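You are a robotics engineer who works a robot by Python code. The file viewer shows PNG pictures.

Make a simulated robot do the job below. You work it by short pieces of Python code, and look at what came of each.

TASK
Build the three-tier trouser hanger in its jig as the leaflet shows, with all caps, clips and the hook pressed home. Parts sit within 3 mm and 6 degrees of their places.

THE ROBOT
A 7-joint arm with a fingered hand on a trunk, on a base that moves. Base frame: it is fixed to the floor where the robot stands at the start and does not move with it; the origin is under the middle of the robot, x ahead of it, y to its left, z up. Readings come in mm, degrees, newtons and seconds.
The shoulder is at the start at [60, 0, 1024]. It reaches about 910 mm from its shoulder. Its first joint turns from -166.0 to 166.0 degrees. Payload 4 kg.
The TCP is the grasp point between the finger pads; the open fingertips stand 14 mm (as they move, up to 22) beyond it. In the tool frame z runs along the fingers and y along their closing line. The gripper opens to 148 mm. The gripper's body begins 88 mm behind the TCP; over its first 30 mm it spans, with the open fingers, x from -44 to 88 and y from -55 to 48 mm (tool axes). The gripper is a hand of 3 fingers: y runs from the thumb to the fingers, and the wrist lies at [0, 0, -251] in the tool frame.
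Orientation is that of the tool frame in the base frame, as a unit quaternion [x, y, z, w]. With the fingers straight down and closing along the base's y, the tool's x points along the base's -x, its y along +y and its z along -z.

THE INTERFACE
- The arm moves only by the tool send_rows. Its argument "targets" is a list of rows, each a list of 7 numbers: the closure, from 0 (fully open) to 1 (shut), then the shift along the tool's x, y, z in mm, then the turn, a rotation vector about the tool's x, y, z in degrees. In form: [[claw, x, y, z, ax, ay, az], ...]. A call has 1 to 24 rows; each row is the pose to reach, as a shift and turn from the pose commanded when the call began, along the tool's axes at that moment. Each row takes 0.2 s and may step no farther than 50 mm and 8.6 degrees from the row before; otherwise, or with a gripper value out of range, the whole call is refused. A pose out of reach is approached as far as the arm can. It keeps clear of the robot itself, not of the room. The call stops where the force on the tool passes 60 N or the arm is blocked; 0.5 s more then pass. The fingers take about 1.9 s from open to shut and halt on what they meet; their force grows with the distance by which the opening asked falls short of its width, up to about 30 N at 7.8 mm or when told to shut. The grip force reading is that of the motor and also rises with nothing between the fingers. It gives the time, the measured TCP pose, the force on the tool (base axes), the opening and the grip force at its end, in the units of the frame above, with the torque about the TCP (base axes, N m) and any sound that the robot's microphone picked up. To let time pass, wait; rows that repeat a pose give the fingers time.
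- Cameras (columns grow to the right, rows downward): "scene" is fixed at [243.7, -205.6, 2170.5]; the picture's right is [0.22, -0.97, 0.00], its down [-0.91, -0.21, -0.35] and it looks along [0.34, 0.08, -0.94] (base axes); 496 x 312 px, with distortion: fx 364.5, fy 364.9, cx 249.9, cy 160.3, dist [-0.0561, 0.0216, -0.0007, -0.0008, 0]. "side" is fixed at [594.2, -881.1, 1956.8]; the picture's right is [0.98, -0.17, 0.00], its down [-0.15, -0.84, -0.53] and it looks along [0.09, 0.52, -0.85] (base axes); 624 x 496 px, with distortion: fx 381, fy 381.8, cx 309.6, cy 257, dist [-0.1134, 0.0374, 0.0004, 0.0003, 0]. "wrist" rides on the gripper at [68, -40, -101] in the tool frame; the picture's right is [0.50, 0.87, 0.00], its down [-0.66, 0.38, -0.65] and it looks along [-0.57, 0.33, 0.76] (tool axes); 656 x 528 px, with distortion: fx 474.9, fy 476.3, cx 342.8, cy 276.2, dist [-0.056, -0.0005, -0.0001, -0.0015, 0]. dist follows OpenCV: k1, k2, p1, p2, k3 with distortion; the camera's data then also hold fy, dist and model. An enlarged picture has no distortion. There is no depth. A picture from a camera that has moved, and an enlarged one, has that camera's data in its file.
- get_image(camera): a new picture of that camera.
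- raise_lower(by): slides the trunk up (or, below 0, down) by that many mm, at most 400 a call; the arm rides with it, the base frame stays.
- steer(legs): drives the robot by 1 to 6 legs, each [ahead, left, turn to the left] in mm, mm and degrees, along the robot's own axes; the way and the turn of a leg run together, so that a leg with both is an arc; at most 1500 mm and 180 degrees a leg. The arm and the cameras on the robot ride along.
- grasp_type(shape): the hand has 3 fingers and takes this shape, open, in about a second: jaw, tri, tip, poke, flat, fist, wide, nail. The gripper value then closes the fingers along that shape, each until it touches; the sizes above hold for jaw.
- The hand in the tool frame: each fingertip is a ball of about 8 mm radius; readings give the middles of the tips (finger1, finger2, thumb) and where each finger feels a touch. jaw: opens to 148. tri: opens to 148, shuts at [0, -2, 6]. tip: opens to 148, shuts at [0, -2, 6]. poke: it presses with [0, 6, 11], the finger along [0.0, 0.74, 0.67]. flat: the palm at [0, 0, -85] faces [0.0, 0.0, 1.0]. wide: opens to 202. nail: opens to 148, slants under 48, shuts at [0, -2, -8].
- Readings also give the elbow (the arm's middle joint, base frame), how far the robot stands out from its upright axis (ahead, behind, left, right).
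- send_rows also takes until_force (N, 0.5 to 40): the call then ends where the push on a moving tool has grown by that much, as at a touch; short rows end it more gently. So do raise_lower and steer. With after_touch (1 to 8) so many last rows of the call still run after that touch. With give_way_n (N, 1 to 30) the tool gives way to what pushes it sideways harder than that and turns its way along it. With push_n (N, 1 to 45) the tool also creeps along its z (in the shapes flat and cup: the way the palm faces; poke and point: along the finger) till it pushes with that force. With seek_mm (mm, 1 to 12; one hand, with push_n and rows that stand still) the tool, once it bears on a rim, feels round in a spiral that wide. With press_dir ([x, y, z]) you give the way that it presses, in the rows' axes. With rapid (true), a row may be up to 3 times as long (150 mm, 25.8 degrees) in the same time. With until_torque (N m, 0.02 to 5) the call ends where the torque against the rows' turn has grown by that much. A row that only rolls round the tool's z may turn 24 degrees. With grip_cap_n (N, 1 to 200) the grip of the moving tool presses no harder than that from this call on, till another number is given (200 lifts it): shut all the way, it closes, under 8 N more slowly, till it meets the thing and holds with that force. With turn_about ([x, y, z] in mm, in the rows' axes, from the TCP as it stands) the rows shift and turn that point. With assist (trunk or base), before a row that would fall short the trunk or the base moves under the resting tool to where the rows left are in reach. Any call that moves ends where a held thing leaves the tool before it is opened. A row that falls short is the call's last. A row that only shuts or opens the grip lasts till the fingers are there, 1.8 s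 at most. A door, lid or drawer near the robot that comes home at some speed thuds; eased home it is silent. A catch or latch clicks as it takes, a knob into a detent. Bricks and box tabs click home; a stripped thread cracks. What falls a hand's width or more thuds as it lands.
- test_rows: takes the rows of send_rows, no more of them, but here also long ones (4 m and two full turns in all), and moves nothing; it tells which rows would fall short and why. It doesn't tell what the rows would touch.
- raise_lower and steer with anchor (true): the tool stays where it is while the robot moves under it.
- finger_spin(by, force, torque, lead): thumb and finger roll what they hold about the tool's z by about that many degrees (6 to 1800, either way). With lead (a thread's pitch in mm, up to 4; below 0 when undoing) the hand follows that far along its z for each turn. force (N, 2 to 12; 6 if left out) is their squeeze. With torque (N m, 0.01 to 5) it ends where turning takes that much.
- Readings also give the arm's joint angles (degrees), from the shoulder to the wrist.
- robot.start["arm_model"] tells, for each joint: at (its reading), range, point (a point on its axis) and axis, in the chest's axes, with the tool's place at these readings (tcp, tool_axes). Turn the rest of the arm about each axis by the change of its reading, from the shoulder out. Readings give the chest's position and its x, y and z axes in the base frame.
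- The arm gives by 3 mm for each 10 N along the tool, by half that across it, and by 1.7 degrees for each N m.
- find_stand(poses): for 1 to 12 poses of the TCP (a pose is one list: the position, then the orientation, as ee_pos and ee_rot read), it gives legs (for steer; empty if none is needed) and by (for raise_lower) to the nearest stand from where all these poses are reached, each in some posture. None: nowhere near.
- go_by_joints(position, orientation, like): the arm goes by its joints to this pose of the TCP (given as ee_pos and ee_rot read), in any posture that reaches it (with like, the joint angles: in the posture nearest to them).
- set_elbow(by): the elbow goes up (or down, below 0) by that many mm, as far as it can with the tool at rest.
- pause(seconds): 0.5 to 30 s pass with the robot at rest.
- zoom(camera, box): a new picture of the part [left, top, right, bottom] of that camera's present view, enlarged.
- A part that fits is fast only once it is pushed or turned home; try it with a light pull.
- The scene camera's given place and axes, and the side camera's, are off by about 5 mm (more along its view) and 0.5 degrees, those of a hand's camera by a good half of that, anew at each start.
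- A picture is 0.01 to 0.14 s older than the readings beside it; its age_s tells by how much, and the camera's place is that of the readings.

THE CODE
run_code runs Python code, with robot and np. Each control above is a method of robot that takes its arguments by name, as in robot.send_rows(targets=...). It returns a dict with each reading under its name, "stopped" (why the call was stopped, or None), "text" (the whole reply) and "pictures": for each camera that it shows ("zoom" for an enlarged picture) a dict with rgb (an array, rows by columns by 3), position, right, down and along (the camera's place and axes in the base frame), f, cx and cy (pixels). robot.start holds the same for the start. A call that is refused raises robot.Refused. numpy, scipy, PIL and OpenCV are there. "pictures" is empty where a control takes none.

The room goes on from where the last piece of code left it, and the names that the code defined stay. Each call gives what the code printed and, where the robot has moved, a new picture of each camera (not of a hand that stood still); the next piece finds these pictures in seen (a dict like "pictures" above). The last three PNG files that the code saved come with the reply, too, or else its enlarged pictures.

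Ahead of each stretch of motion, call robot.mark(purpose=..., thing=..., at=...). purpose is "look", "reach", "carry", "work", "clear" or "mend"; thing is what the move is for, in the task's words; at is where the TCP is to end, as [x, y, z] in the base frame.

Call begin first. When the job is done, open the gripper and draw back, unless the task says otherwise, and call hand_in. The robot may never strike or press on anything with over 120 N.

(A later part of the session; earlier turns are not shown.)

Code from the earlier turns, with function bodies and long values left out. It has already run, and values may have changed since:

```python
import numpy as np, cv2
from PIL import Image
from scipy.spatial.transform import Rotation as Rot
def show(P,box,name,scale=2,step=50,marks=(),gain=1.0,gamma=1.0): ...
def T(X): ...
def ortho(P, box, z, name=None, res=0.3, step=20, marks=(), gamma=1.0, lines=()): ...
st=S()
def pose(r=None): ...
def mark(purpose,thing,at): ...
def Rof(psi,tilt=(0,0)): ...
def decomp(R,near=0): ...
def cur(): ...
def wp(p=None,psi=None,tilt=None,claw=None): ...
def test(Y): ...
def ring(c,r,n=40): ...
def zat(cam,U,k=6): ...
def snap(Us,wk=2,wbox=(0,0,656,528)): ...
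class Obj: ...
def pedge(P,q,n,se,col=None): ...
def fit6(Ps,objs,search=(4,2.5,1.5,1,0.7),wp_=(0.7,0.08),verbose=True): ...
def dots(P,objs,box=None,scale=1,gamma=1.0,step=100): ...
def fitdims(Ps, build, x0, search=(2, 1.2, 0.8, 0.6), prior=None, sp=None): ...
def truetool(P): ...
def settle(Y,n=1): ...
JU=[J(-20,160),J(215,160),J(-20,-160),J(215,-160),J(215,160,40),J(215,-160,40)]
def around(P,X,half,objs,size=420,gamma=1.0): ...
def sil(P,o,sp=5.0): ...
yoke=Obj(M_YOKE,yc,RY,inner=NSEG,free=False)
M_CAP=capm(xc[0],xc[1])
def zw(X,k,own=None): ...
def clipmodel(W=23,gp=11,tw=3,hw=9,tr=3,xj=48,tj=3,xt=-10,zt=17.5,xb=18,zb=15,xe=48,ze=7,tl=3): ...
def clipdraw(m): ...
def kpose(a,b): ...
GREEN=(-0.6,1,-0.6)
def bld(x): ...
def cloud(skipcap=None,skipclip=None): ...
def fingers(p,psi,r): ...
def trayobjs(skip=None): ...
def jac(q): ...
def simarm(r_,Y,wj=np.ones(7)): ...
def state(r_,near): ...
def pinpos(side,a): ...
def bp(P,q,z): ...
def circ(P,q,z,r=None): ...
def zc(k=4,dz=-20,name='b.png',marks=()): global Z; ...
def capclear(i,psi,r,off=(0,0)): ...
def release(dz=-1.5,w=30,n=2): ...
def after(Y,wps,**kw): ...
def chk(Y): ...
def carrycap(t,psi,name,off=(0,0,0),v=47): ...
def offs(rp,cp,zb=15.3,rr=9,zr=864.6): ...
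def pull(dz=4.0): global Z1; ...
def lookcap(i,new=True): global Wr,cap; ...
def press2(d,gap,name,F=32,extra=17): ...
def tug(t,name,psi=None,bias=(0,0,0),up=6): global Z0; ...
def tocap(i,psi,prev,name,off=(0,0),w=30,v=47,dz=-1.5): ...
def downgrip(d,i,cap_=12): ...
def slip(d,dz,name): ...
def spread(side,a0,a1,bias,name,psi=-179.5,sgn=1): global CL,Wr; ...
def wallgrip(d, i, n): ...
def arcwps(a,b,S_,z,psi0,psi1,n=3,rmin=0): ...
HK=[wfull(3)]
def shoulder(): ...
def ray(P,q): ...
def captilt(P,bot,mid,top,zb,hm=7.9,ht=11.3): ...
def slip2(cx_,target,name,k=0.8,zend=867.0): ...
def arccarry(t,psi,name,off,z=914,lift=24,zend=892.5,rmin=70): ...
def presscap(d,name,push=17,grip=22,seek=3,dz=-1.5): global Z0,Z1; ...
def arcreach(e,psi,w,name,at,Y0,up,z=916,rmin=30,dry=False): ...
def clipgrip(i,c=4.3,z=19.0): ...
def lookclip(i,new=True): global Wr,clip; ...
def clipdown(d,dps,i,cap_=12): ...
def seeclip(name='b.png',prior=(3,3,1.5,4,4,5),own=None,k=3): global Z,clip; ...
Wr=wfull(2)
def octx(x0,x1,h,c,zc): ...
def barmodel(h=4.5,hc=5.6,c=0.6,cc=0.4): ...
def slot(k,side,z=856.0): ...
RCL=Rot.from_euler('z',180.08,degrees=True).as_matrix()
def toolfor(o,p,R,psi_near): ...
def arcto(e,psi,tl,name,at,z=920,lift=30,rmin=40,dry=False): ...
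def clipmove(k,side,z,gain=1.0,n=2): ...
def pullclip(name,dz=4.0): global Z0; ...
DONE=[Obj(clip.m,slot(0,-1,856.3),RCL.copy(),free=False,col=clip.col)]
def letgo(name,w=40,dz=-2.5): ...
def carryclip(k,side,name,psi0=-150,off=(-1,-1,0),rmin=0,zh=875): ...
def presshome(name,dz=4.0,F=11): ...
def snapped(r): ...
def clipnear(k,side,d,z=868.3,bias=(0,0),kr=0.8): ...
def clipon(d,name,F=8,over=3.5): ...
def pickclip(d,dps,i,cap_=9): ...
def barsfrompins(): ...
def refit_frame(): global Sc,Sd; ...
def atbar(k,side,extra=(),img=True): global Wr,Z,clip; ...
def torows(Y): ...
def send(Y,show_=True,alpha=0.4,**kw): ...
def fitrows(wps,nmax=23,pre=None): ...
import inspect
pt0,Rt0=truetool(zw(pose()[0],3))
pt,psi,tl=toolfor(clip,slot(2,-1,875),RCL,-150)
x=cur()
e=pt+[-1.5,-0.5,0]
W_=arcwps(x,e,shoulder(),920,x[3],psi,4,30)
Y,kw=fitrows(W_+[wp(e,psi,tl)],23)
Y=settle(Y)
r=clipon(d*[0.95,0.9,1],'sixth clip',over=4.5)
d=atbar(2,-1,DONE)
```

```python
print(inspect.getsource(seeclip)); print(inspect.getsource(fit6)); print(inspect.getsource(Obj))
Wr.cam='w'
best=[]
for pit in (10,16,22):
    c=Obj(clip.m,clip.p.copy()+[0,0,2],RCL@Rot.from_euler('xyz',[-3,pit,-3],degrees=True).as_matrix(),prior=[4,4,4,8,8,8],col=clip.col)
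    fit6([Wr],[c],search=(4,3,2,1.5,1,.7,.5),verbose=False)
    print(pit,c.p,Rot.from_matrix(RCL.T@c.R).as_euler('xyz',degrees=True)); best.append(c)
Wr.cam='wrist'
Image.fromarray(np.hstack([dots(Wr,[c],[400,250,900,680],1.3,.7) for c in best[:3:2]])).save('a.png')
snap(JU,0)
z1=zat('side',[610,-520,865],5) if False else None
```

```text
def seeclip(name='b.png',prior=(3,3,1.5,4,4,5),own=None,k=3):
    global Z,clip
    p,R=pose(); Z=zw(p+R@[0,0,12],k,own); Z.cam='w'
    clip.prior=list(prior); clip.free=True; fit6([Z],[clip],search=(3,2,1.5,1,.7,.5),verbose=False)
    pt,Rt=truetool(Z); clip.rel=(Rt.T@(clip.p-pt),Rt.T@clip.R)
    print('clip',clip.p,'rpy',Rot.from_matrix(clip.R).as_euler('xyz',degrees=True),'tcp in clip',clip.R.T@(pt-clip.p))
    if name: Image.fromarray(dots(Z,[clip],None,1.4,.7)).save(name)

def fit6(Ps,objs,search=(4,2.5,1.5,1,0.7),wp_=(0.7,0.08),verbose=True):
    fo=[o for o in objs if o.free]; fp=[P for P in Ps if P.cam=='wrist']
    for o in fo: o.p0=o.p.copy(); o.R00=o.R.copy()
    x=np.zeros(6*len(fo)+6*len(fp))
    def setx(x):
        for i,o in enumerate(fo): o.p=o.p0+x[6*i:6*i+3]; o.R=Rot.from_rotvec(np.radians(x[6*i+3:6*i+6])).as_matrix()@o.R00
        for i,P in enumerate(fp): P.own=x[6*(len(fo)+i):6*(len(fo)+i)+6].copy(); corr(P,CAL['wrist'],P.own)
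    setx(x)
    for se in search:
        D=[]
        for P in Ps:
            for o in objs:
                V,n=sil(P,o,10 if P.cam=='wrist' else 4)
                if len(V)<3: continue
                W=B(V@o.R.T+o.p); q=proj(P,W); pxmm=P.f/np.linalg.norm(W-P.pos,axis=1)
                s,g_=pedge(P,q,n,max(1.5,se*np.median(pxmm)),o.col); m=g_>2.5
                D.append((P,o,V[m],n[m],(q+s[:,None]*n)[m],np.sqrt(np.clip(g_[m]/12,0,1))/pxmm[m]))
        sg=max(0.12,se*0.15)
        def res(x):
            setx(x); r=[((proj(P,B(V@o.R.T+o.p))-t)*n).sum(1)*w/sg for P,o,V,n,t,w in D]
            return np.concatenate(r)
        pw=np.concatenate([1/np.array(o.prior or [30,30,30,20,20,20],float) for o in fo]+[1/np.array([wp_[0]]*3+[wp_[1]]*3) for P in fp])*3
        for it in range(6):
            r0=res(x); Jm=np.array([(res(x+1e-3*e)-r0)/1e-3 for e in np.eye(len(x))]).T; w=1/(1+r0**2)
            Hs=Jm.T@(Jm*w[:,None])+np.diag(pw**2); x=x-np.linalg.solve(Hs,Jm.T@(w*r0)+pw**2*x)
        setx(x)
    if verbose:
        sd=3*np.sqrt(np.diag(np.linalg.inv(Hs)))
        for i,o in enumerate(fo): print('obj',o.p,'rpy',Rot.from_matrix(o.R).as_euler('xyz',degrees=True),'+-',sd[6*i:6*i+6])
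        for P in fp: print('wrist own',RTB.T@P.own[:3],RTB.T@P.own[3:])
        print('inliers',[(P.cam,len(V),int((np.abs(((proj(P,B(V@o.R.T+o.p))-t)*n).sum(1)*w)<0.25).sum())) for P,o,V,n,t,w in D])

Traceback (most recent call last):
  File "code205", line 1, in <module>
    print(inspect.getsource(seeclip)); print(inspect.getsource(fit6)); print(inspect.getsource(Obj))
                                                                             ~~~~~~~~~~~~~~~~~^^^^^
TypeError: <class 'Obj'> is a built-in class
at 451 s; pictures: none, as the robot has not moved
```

```python
Wr.cam='w'
best=[]
for pit in (10,16,22):
    c=Obj(clip.m,clip.p.copy()+[0,0,2],RCL@Rot.from_euler('xyz',[-3,pit,-3],degrees=True).as_matrix(),prior=[4,4,4,8,8,8],col=clip.col)
    fit6([Wr],[c],search=(4,3,2,1.5,1,.7,.5),verbose=False)
    print(pit,c.p,Rot.from_matrix(RCL.T@c.R).as_euler('xyz',degrees=True)); best.append(c)
Wr.cam='wrist'
Image.fromarray(np.hstack([dots(Wr,[c],[400,250,900,680],1.3,.7) for c in best[:3:2]])).save('a.png')
print(type(clip.m), [getattr(q,'shape',None) or q for q in clip.m][:6] if isinstance(clip.m,(list,tuple)) else clip.m)
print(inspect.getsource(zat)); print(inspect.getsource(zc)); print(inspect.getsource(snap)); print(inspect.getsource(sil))
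```

```text
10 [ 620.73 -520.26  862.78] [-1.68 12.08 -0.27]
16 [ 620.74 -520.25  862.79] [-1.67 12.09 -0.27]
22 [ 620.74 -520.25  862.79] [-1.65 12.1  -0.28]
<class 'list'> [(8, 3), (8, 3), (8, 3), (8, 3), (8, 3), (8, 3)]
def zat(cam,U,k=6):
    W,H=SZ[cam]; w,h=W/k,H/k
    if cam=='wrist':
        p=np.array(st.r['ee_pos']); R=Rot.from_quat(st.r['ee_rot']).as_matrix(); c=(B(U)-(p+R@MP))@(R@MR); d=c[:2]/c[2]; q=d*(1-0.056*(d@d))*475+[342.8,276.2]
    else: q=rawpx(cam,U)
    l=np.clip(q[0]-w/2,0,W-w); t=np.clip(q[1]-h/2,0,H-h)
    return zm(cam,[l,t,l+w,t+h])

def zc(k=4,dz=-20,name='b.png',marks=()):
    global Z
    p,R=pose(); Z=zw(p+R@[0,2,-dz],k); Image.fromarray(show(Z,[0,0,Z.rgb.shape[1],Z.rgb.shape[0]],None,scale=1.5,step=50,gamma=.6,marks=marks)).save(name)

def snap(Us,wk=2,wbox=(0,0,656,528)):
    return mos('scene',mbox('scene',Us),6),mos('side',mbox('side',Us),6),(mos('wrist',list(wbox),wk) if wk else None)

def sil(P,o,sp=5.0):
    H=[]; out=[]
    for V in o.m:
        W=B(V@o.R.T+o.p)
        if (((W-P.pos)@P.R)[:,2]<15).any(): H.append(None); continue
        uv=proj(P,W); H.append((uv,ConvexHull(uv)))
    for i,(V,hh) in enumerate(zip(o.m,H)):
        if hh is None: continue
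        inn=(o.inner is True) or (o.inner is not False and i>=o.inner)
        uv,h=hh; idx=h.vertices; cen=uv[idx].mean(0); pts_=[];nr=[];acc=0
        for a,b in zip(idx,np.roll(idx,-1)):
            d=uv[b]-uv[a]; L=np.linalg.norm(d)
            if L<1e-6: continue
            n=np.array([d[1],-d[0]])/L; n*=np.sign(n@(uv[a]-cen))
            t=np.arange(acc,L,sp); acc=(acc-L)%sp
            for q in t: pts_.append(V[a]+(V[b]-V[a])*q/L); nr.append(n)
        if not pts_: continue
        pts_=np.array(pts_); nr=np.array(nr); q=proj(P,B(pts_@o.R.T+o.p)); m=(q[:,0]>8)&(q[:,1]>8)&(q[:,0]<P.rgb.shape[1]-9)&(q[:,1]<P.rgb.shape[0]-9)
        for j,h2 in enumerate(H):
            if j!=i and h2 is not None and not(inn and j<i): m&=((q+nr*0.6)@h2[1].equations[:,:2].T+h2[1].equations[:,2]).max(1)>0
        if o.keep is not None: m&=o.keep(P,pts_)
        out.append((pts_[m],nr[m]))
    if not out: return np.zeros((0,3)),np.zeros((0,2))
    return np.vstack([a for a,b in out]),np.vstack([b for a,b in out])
at 451 s; pictures: a.png
```

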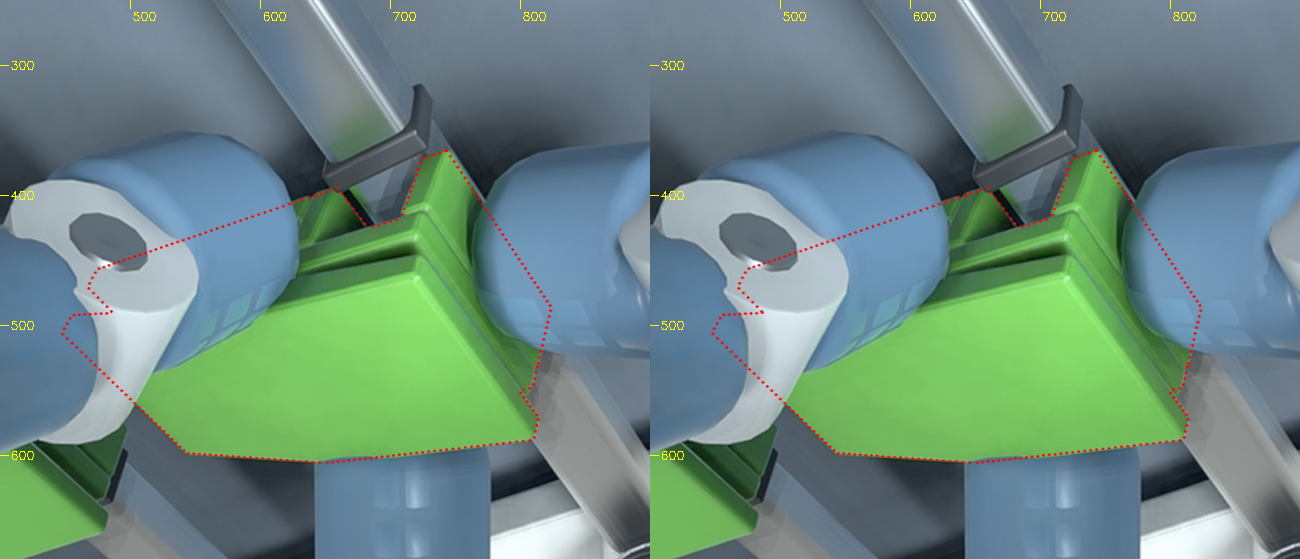

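```python
c=best[1]; clip.p=c.p.copy(); clip.R=c.R.copy(); pt,Rt=truetool(Wr); clip.rel=(Rt.T@(clip.p-pt),Rt.T@clip.R)
x=cur(); p,R=pose(); res=p-x[:3]; print('cur',x,'res',res,'tcp in clip',clip.R.T@(pt-clip.p))
s=slot(2,-1,864.2)+[-0.04,-0.5,0]
dR=Rot.from_rotvec(0.7*Rot.from_matrix(RCL@clip.R.T).as_rotvec()).as_matrix()
dd=s-clip.p+dR@(pt-clip.p)-(pt-clip.p); psi,tl=decomp(dR@Rof(x[3],x[4:6]),x[3])
y=np.r_[x[:3]+dd+res*[.6,.6,.6],psi,tl,x[6]]; print(dd,y)
Y=np.array([x+(y-x)*[.3,.3,.8,.33,.33,.33,1],x+(y-x)*[.65,.65,1,.67,.67,.67,1],y,y]); chk(Y); test(Y)
mark('mend','sixth clip',y[:3]); r=send(Y,alpha=0,until_force=6)
d=atbar(2,-1,DONE)
```

```text
cur [ 617.09 -522.84  877.96 -150.34   -1.21    5.37    1.  ] res [0.16 2.21 0.84] tcp in clip [-1.22 -0.07 15.83]
[3.62 0.78 1.56] [ 620.8  -520.74  880.02 -150.24   -2.38   13.83    1.  ]
rows 4 end q [ 39.27  88.73 -86.43  49.33  72.81  86.05 -28.15] j7 range -32.39669942971464 -28.146381340289903 min clear 181.01716849348773 min swivel 83.35553336638415
every row is in reach
fingertips at the last pose, as now bent (base frame): [[735.0, -367.0, 872.0], [713.0, -388.0, 878.0], [705.0, -355.0, 877.0]]
t 451.6 pos [ 620.92 -519.31  880.8 ] yaw/lean [-150.97  -13.9    -2.5 ] F [-1.28 -1.15  2.5 ] Tq [-0.01  0.02  0.03] w 27.3 g 10.3 stop None
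   tips [[15.4, 7.5, 4.8], [-17.2, 9.2, 5.7], [0.0, -21.5, 5.3]] elbow [ 639.93 -183.88 1136.2 ] q [38.4, 88.4, -86.0, 50.8, 72.2, 85.5, -28.5] chest [ 344.2    56.31 1126.3 ]
    {'touch': [[10.7, 4.3, 7.2], [-13.9, 5.8, 5.8], [-2.6, -16.9, 5.2]], "joints allow a turn about the tool's z of": [200.0, -150.0]}
   reading-aim [0.12 1.43 0.78] [-0.19  0.06 -0.16]
tool [ 621.42 -519.09  880.28] reading [ 620.92 -519.31  880.8 ] bar off [ 0.11 -0.09  0.  ] clip [ 620.95 -519.14  864.08] rpy [-1.06  2.66 -0.35] tcp in clip [-1.22 -0.35 16.16] shift [ 1.22 -0.24 -7.48]
at 452 s; pictures: scene, wrist, side, a.png
```

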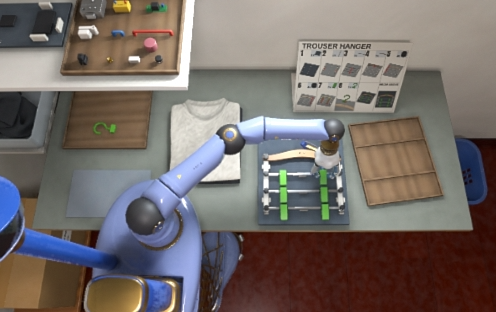

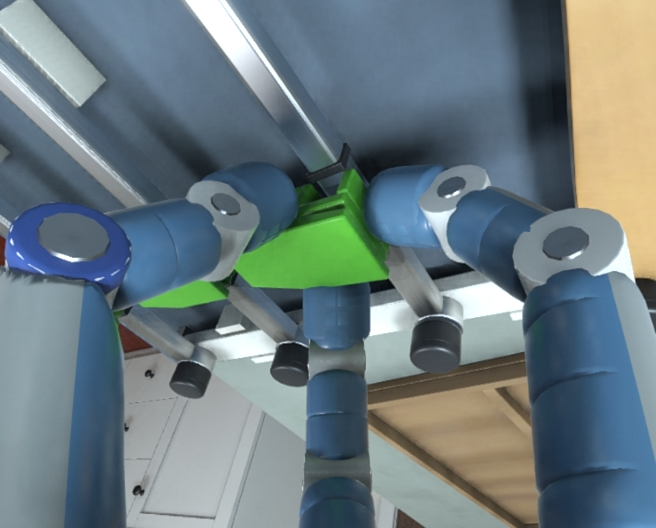

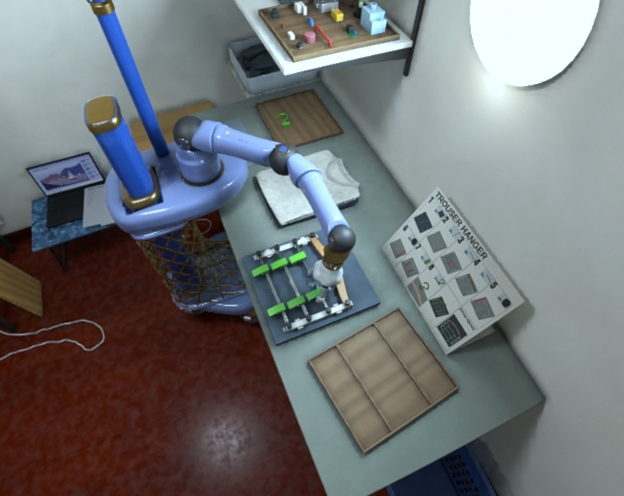

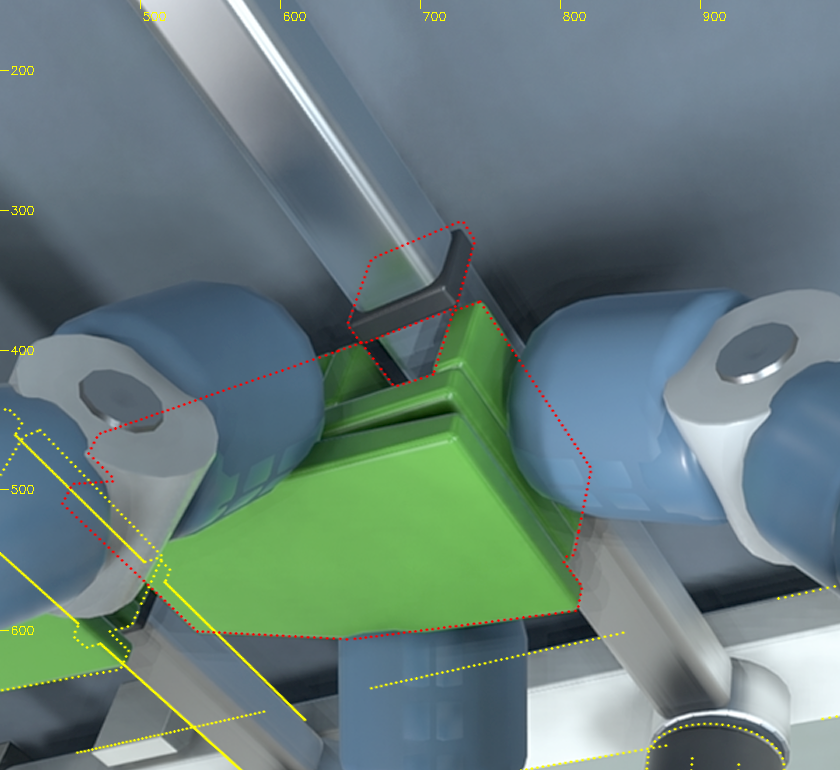

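```python
x=cur(); y=x.copy(); y[:3]+=[1.3,0.2,0.9]; y2=y.copy(); y2[:3]+=[1.0,0.1,0]; rows=[y,y2,y2.copy()]
for s in (1.5,3,4.5): q=y2.copy(); q[2]-=s; rows.append(q)
mark('carry','sixth clip',y2[:3]-[0,0,8]); r=send(np.array(rows),alpha=0,until_force=5)
d=atbar(2,-1,DONE)
```

```text
t 453.3 pos [ 623.54 -519.08  876.6 ] yaw/lean [-150.97  -13.9    -2.5 ] F [-1.3  0.6 -0.8] Tq [-0.02  0.02  0.  ] w 29.0 g 6.7 stop None
   tips [[16.0, 8.2, 4.7], [-15.8, 9.2, 5.3], [-0.4, -21.5, 5.0]] elbow [ 643.33 -185.16 1131.5 ] q [38.5, 88.6, -85.7, 50.4, 72.2, 85.3, -28.1] chest [ 344.28   56.19 1126.3 ]
    {'touch': [[9.9, 4.7, 6.3], [-14.4, 3.9, 5.4], [-3.1, -16.3, 4.9]], "joints allow a turn about the tool's z of": [200.0, -150.0]}
   reading-aim [0.44 1.36 0.18] [-0.19  0.06 -0.16]
tool [ 624.61 -518.24  877.15] reading [ 623.54 -519.08  876.6 ] bar off [ 0.49  0.78 -0.  ] clip [ 622.88 -518.02  859.5 ] rpy [-0.25 -4.81 -0.13] tcp in clip [-0.24  0.14 17.73] shift [-0.33 -0.49 -2.9 ]
at 453 s; pictures: scene, wrist, side, a.png
```

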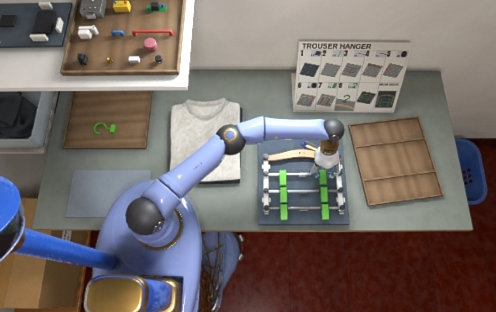

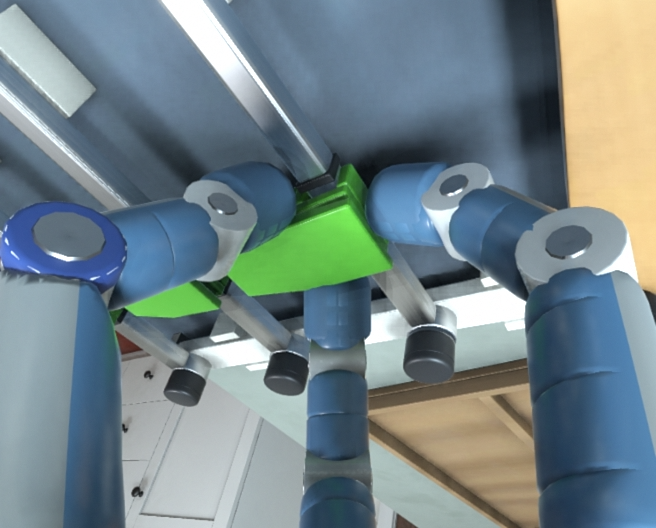

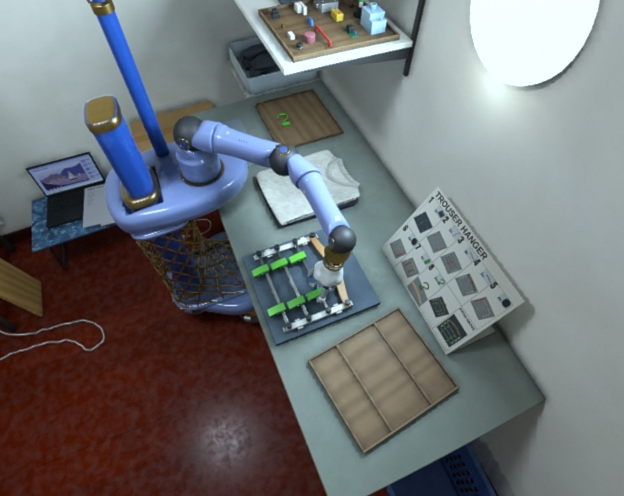

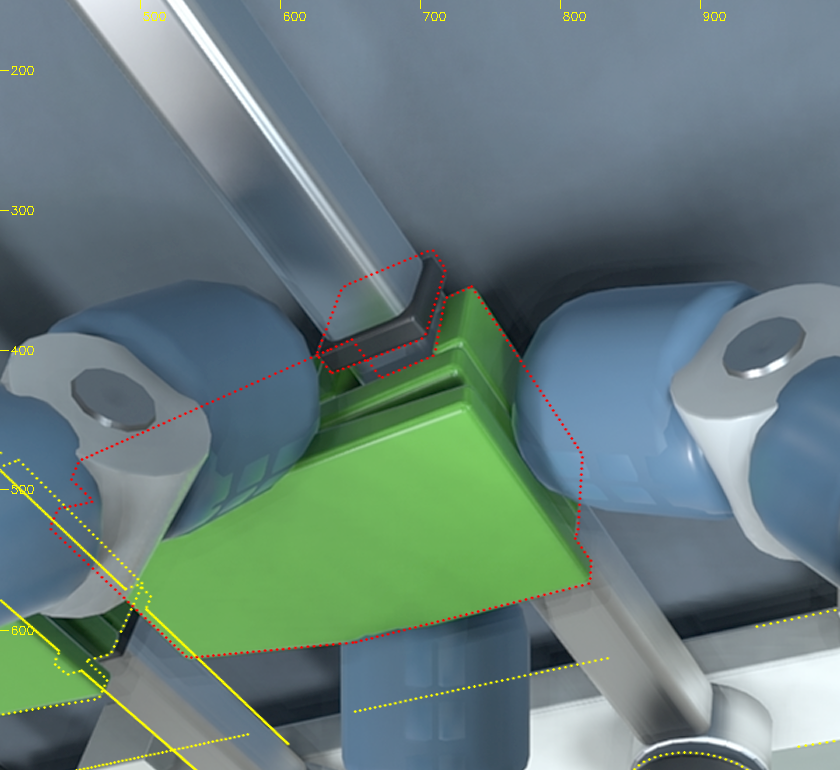

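```python
x=cur(); pt,Rt=truetool(Wr)
dR=Rot.from_rotvec(0.85*Rot.from_matrix(RCL@clip.R.T).as_rotvec()).as_matrix()
dd=np.r_[d[:2]*.5,0]+dR@(pt-clip.p)-(pt-clip.p); psi,tl=decomp(dR@Rof(x[3],x[4:6]),x[3]); y=np.r_[x[:3]+dd,psi,tl,x[6]]; print(dd,y)
rows=[x+(y-x)*.5,y.copy()]; rows[0][2]-=.5; rows[1][2]-=1.2
for s in (2.8,4.4,6,7.5): q=y.copy(); q[2]-=s; rows.append(q)
mark('work','sixth clip',y[:3]-[0,0,3]); r=send(np.array(rows),alpha=0,until_force=9); print(r.get('heard'))
d=atbar(2,-1,DONE)
```

```text
[-1.43 -0.18  0.08] [ 621.67 -520.62  876.5  -150.23   -2.6     9.74    1.  ]
t 455.0 pos [ 621.69 -519.08  872.3 ] yaw/lean [-150.22  -10.04   -2.56] F [-0.23  0.36  7.  ] Tq [0.03 0.05 0.01] w 28.6 g 9.8 stop None
   tips [[15.4, 7.6, 4.1], [-15.8, 9.2, 5.3], [0.0, -20.8, 4.3]] elbow [ 645.74 -182.22 1135.9 ] q [38.2, 87.5, -83.5, 54.3, 74.2, 83.2, -31.9] chest [ 344.17   56.62 1126.3 ]
    {'touch': [[8.7, 5.5, 5.0], [-14.0, 5.0, 4.9], [-2.3, -15.7, 4.3]], "joints allow a turn about the tool's z of": [200.0, -140.0], 'heard': 'snap'}
   reading-aim [0.02 1.54 3.3 ] [0.06 0.32 0.25]
snap
tool [ 622.9  -519.02  872.33] reading [ 621.69 -519.08  872.3 ] bar off [ 0.63  0.62 -0.  ] clip [ 622.4  -519.28  855.4 ] rpy [-1.34 -0.02 -0.04] tcp in clip [-0.5  -0.65 16.92] shift [0.29 0.61 1.2 ]
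at 455 s; pictures: scene, wrist, side, a.png
```

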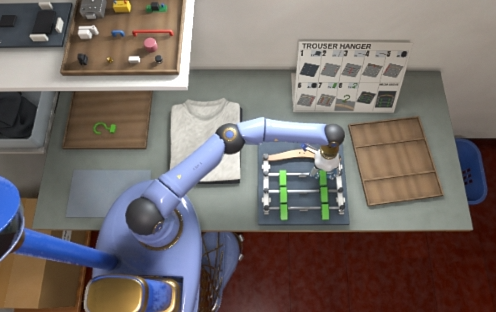

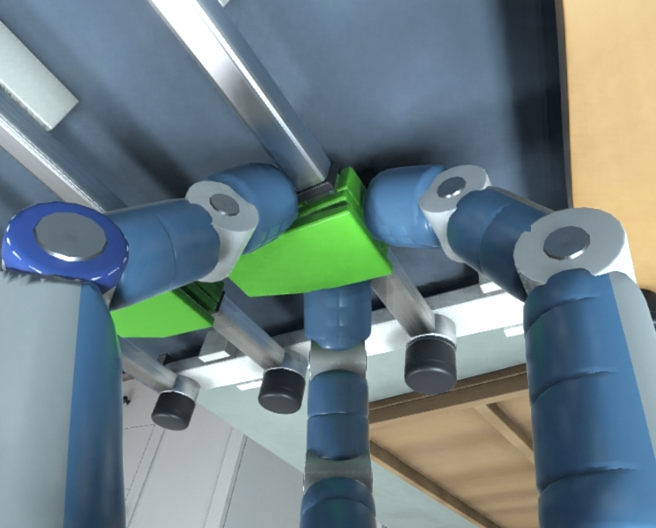

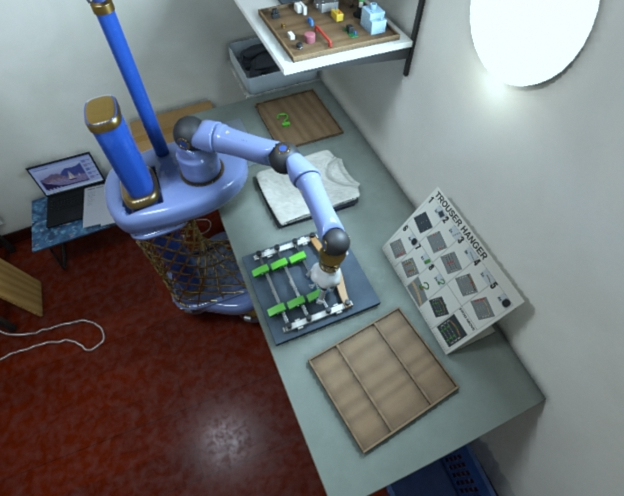

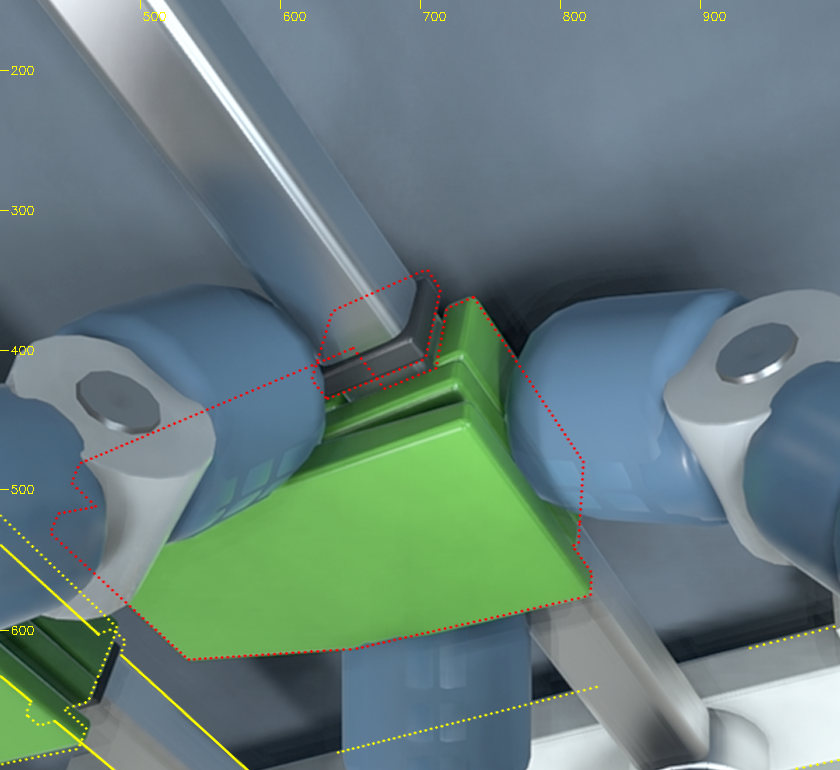

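```python
pullclip('sixth clip',7.3); print(st.r.get('heard')); d=atbar(2,-1,DONE,img=False)
```

```text
t 455.9 pos [ 622.42 -519.96  875.9 ] yaw/lean [-150.17   -9.85   -2.42] F [ 0.41  0.01 -1.9 ] Tq [-0.01 -0.01  0.01] w 27.9 g 7.0 stop None
   tips [[16.1, 9.7, 4.9], [-15.8, 9.2, 5.3], [-0.3, -19.5, 5.5]] elbow [ 644.18 -184.13 1138.7 ] q [38.2, 87.1, -83.4, 54.3, 73.9, 83.5, -32.0] chest [ 344.47   56.14 1126.2 ]
    {'touch': [[8.4, 6.3, 6.5], [-13.8, 4.9, 4.9], [-3.6, -16.7, 5.1]], "joints allow a turn about the tool's z of": [200.0, -140.0]}
   reading-aim [ 0.74  0.66 -0.4 ] [0.21 0.12 0.28]
None
tool [ 623.1  -518.95  875.72] reading [ 622.42 -519.96  875.9 ] bar off [-0.05 -0.02  0.  ] clip [ 622.53 -518.95  857.09] rpy [-1.13 -1.7   0.07] tcp in clip [-0.03 -0.37 18.64] shift [-0.51 -0.36 -0.49]
at 456 s; pictures: scene, wrist, side, b.png
```

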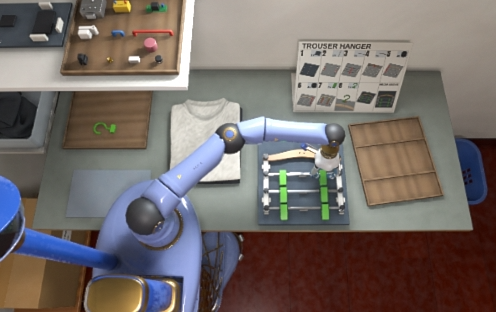

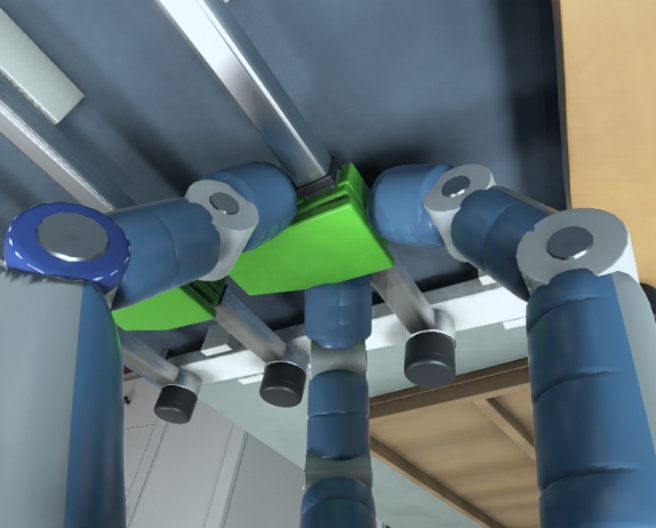

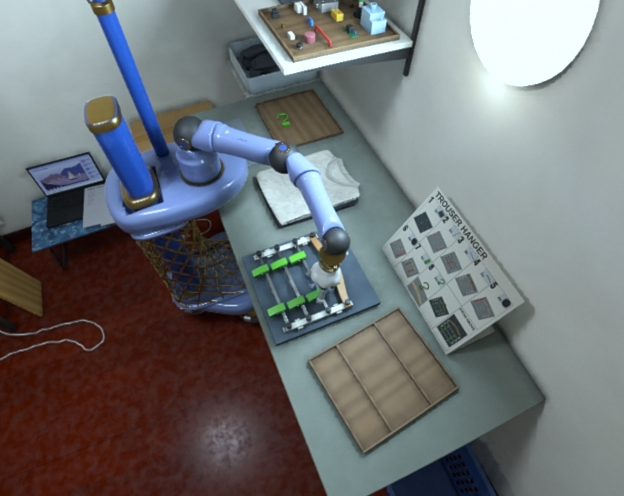

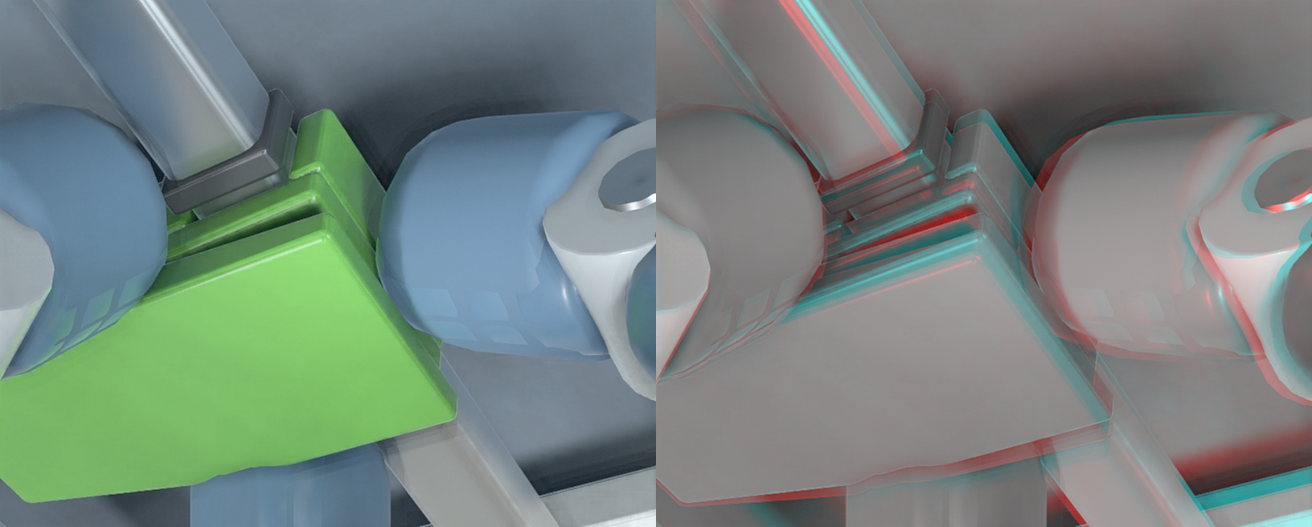

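```python
DONE.append(Obj(clip.m,slot(2,-1,856.7),RCL.copy(),free=False,col=clip.col))
print([ (P.rgb.shape,T(P.pos)) for P in HK])
ims=[show(P,[0,0,P.rgb.shape[1],P.rgb.shape[0]],None,scale=(0.6 if P.rgb.shape[1]>1000 else 1.2),step=100,gamma=.6) for P in HK]
for i,im in enumerate(ims): Image.fromarray(im).save('abc'[i]+'.png')
```

```text
[((1662, 2074, 3), array([ 874.12,  206.41, 1002.85])), ((1108, 1382, 3), array([808.25, 350.62, 962.23])), ((1108, 1382, 3), array([796.28, 471.54, 969.76]))]
at 456 s; pictures: a.png, b.png, c.png
```

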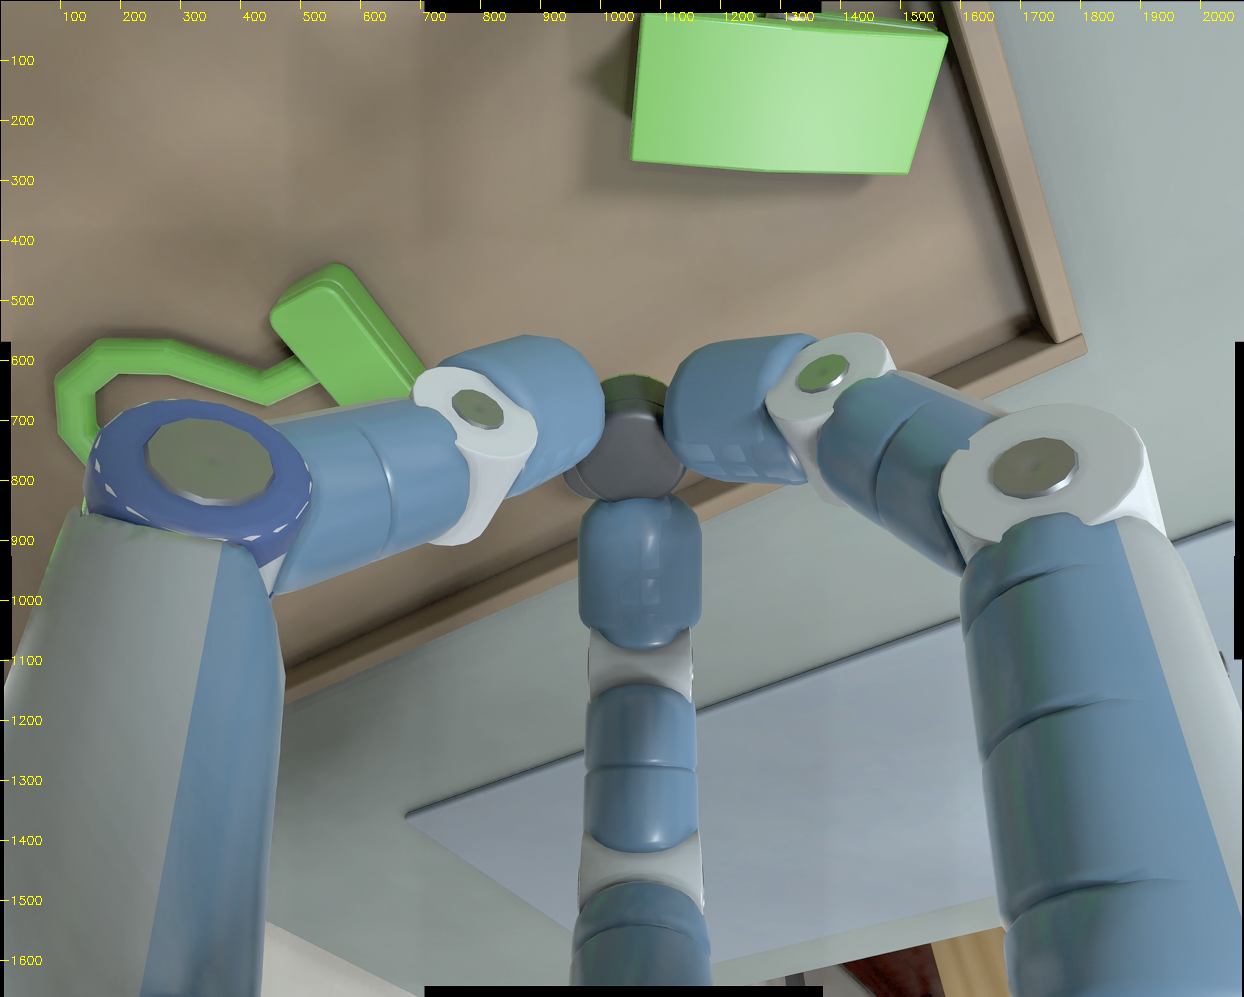

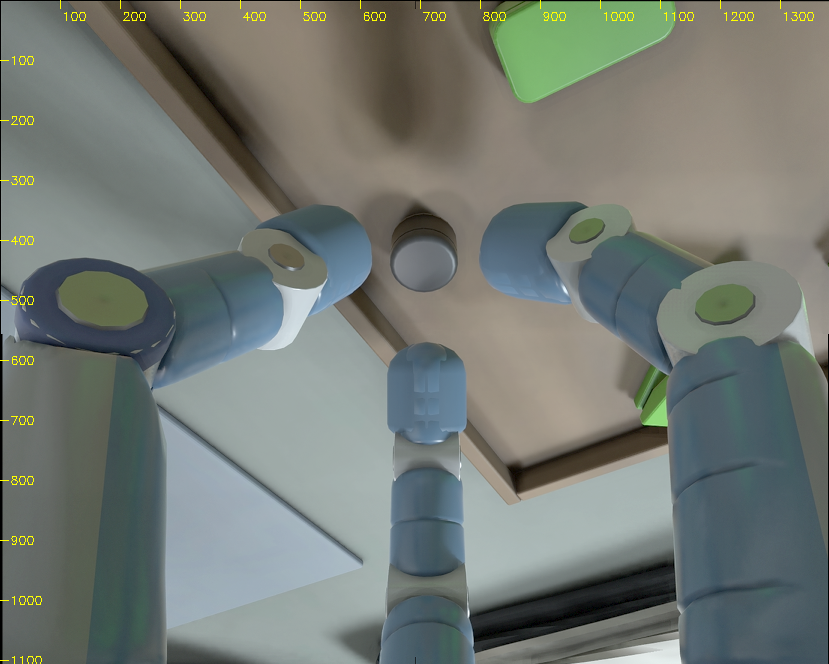

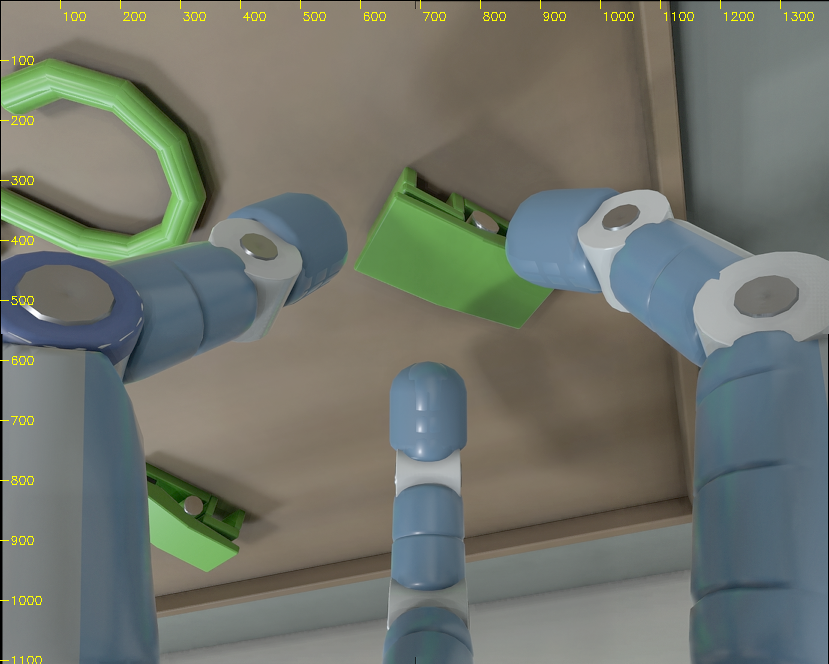

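```python
HU=[[790,295,826],[860,295,826],[790,400,838],[860,400,838]]
Sh,Dh,_=snap(np.array(HU),0)
box=[785,865,290,405]
ims=[ortho(Sh,box,832,res=.2,step=10,gamma=.6),ortho(HK[0],box,832,res=.2,step=10,gamma=.7),ortho(HK[1],box,838,res=.2,step=10,gamma=.7),ortho(HK[2],box,830,res=.2,step=10,gamma=.7)]
Image.fromarray(np.vstack([np.hstack(ims[:2]),np.hstack(ims[2:])])).save('a.png')
Sj,Dj,_=snap(np.array([[660,-520,865],[660,-370,865],[800,-520,865],[800,-370,865]]),0)
box=[660,800,-520,-370]
Image.fromarray(np.hstack([ortho(Sj,box,866,res=.25,step=10),ortho(Dj,box,866,res=.25,step=10)])).save('b.png')
print(len(yoke.m),[ (v.min(0),v.max(0)) for v in yoke.m[-6:]]); print([ (v.min(0),v.max(0)) for v in M_CAP]); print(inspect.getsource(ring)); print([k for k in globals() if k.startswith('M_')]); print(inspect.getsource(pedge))
```

```text
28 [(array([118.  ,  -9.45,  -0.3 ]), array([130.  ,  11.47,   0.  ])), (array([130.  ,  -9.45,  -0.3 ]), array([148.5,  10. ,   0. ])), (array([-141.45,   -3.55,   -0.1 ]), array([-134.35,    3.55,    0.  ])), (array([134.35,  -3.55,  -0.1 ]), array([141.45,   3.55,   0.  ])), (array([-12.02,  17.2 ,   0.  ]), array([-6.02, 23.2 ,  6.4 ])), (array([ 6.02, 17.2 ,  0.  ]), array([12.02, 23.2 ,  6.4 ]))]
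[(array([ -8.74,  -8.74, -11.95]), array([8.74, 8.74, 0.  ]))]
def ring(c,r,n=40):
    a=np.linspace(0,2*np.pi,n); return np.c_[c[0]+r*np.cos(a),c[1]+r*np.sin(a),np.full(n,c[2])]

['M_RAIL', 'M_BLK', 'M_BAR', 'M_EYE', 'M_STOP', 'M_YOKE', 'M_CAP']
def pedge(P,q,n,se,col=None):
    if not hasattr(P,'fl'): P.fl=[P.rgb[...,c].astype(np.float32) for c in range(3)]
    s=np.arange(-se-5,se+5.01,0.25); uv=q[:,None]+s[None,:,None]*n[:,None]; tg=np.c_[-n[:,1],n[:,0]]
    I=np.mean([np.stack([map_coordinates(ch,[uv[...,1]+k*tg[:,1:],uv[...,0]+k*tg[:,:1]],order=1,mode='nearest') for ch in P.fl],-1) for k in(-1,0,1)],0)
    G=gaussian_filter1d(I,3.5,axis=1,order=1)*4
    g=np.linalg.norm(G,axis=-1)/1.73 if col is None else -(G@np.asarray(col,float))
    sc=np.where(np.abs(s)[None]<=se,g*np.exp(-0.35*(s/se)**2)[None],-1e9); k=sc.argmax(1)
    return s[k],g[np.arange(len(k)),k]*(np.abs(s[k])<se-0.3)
at 456 s; pictures: a.png, b.png
```

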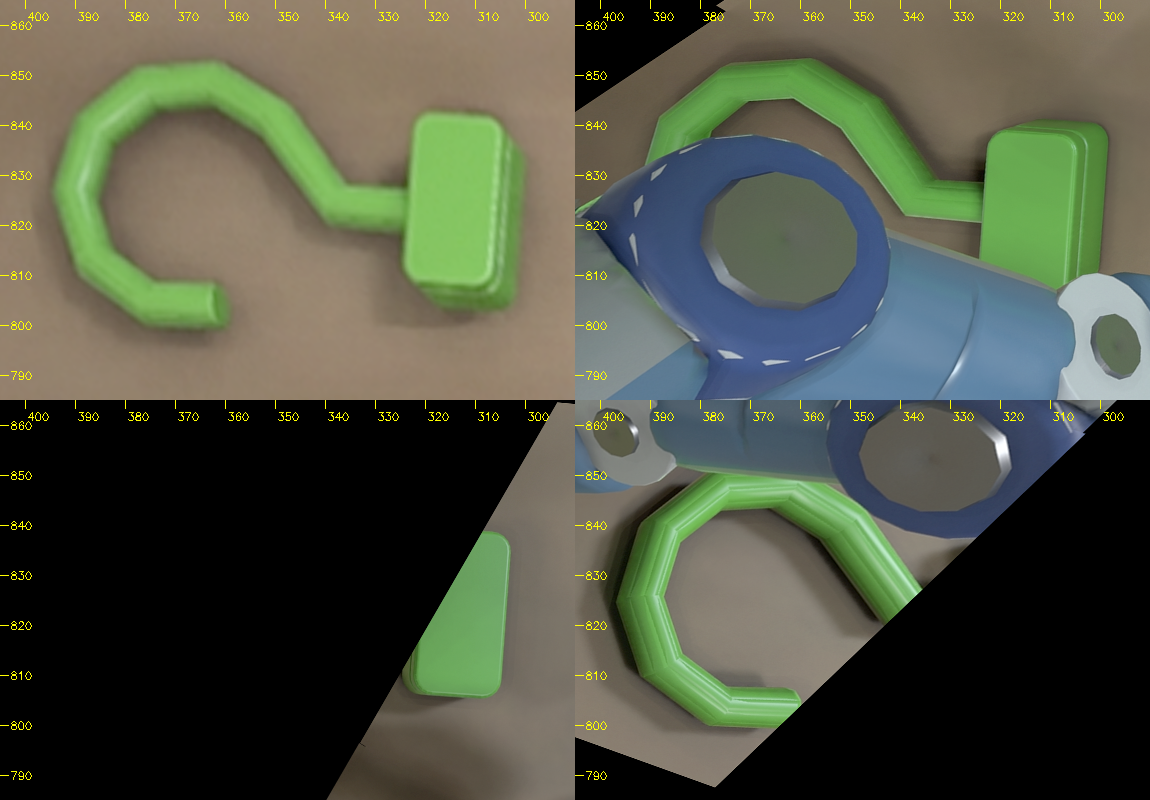

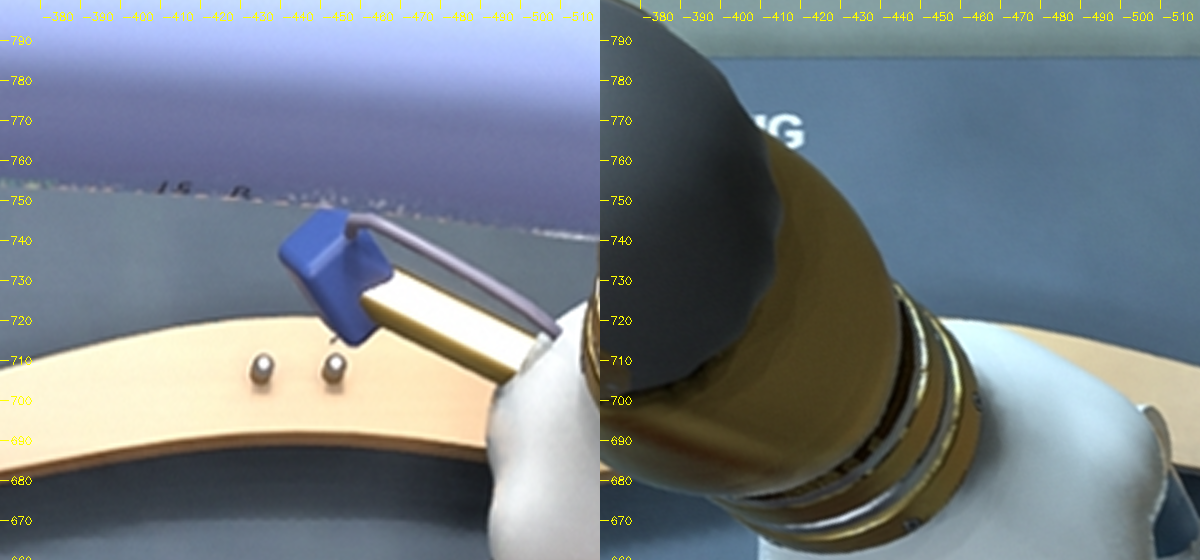

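```python
def rbox(Wx,Ly,z0,z1,rc,n=5):
    P=[]
    for sx,sy,a0 in((1,1,0),(-1,1,90),(-1,-1,180),(1,-1,270)):
        for a in np.radians(np.linspace(a0,a0+90,n)): P.append([sx*(Wx/2-rc)+rc*np.cos(a),sy*(Ly/2-rc)+rc*np.sin(a)])
    P=np.array(P); return np.vstack([np.c_[P,np.full(len(P),z)] for z in(z0,z1)])
def rod(pts,r,z,n=10):
    pts=np.array(pts,float); out=[]; rings=[]
    for i,p in enumerate(pts):
        a=pts[i]-pts[i-1] if i else pts[1]-pts[0]; b=pts[i+1]-pts[i] if i<len(pts)-1 else a
        a=a/np.linalg.norm(a); b=b/np.linalg.norm(b); t=(a+b)/np.linalg.norm(a+b); nn=np.array([-t[1],t[0]]); th=np.linspace(0,2*np.pi,n,endpoint=False)
        rings.append(np.c_[p+np.outer(r*np.cos(th),nn),z+r*np.sin(th)])
    return [np.vstack([rings[i],rings[i+1]]) for i in range(len(pts)-1)]
c0=np.array([823.2,312.0]); yw=np.radians(86.5); Rh=np.array([[np.cos(yw),-np.sin(yw)],[np.sin(yw),np.cos(yw)]])
PL=(np.array([(824.5,338),(841.5,349.5),(848.5,362.5),(847.5,376),(839.5,387),(826.5,390.5),(812.5,386.5),(803.8,375),(803.5,361.5)])-c0)@Rh; print(PL)
def mkhook(x):
    Wx,Ly,H,rc,r,zr=x[3:9]; pl=np.vstack([[Wx/2-1,0],[x[9],0],x[10:].reshape(-1,2)])
    return [rbox(Wx,Ly,0,H,rc)]+rod(pl,r,zr)
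def bh(x): return [Obj(mkhook(x),np.r_[x[:2],825.7],Rot.from_euler('z',x[2],degrees=True).as_matrix(),col=GREEN)]
x0=np.r_[c0,86.5,18.5,34,14,3.5,4,5,PL[0,0],PL[1:].ravel()]
xh=fitdims([Sh,HK[0]],bh,x0,search=(2.5,1.8,1.2,.8,.6),prior=[3,3,3,2,2,4,1,1,3,2]+[2]*16)
hook=bh(xh)[0]
Image.fromarray(np.hstack([around(P,[824,345,830],60,[hook],size=620,gamma=.7) for P in(Sh,HK[0])])).save('a.png')
Image.fromarray(np.hstack([around(Dh,[824,345,830],60,[hook],size=620,gamma=.7),around(HK[0],[824,315,830],28,[hook],size=620,gamma=.7)])).save('b.png')
```

```text
[[ 26.03   0.29]
 [ 38.55 -15.98]
 [ 51.95 -22.17]
 [ 65.36 -20.35]
 [ 75.86 -11.69]
 [ 78.56   1.5 ]
 [ 73.71  15.23]
 [ 61.7   23.21]
 [ 48.21  22.69]]
dims [822.93 312.06  85.34  18.42  33.69  11.26   4.48   3.94   3.68  26.24  39.23 -15.59  51.75 -22.22  65.57 -19.9   76.34 -11.52  79.19   2.12  74.22  14.72
  62.38  22.41  48.62  21.76] +- [0.08 0.09 0.27 0.22 0.21 0.33 0.36 0.03 0.13 0.22 0.31 0.26 0.31 0.23 0.55 0.36 0.21 0.41 0.17 0.45 0.26 0.4  0.35 0.31 0.23 0.28] inl 0.8625
at 456 s; pictures: a.png, b.png
```

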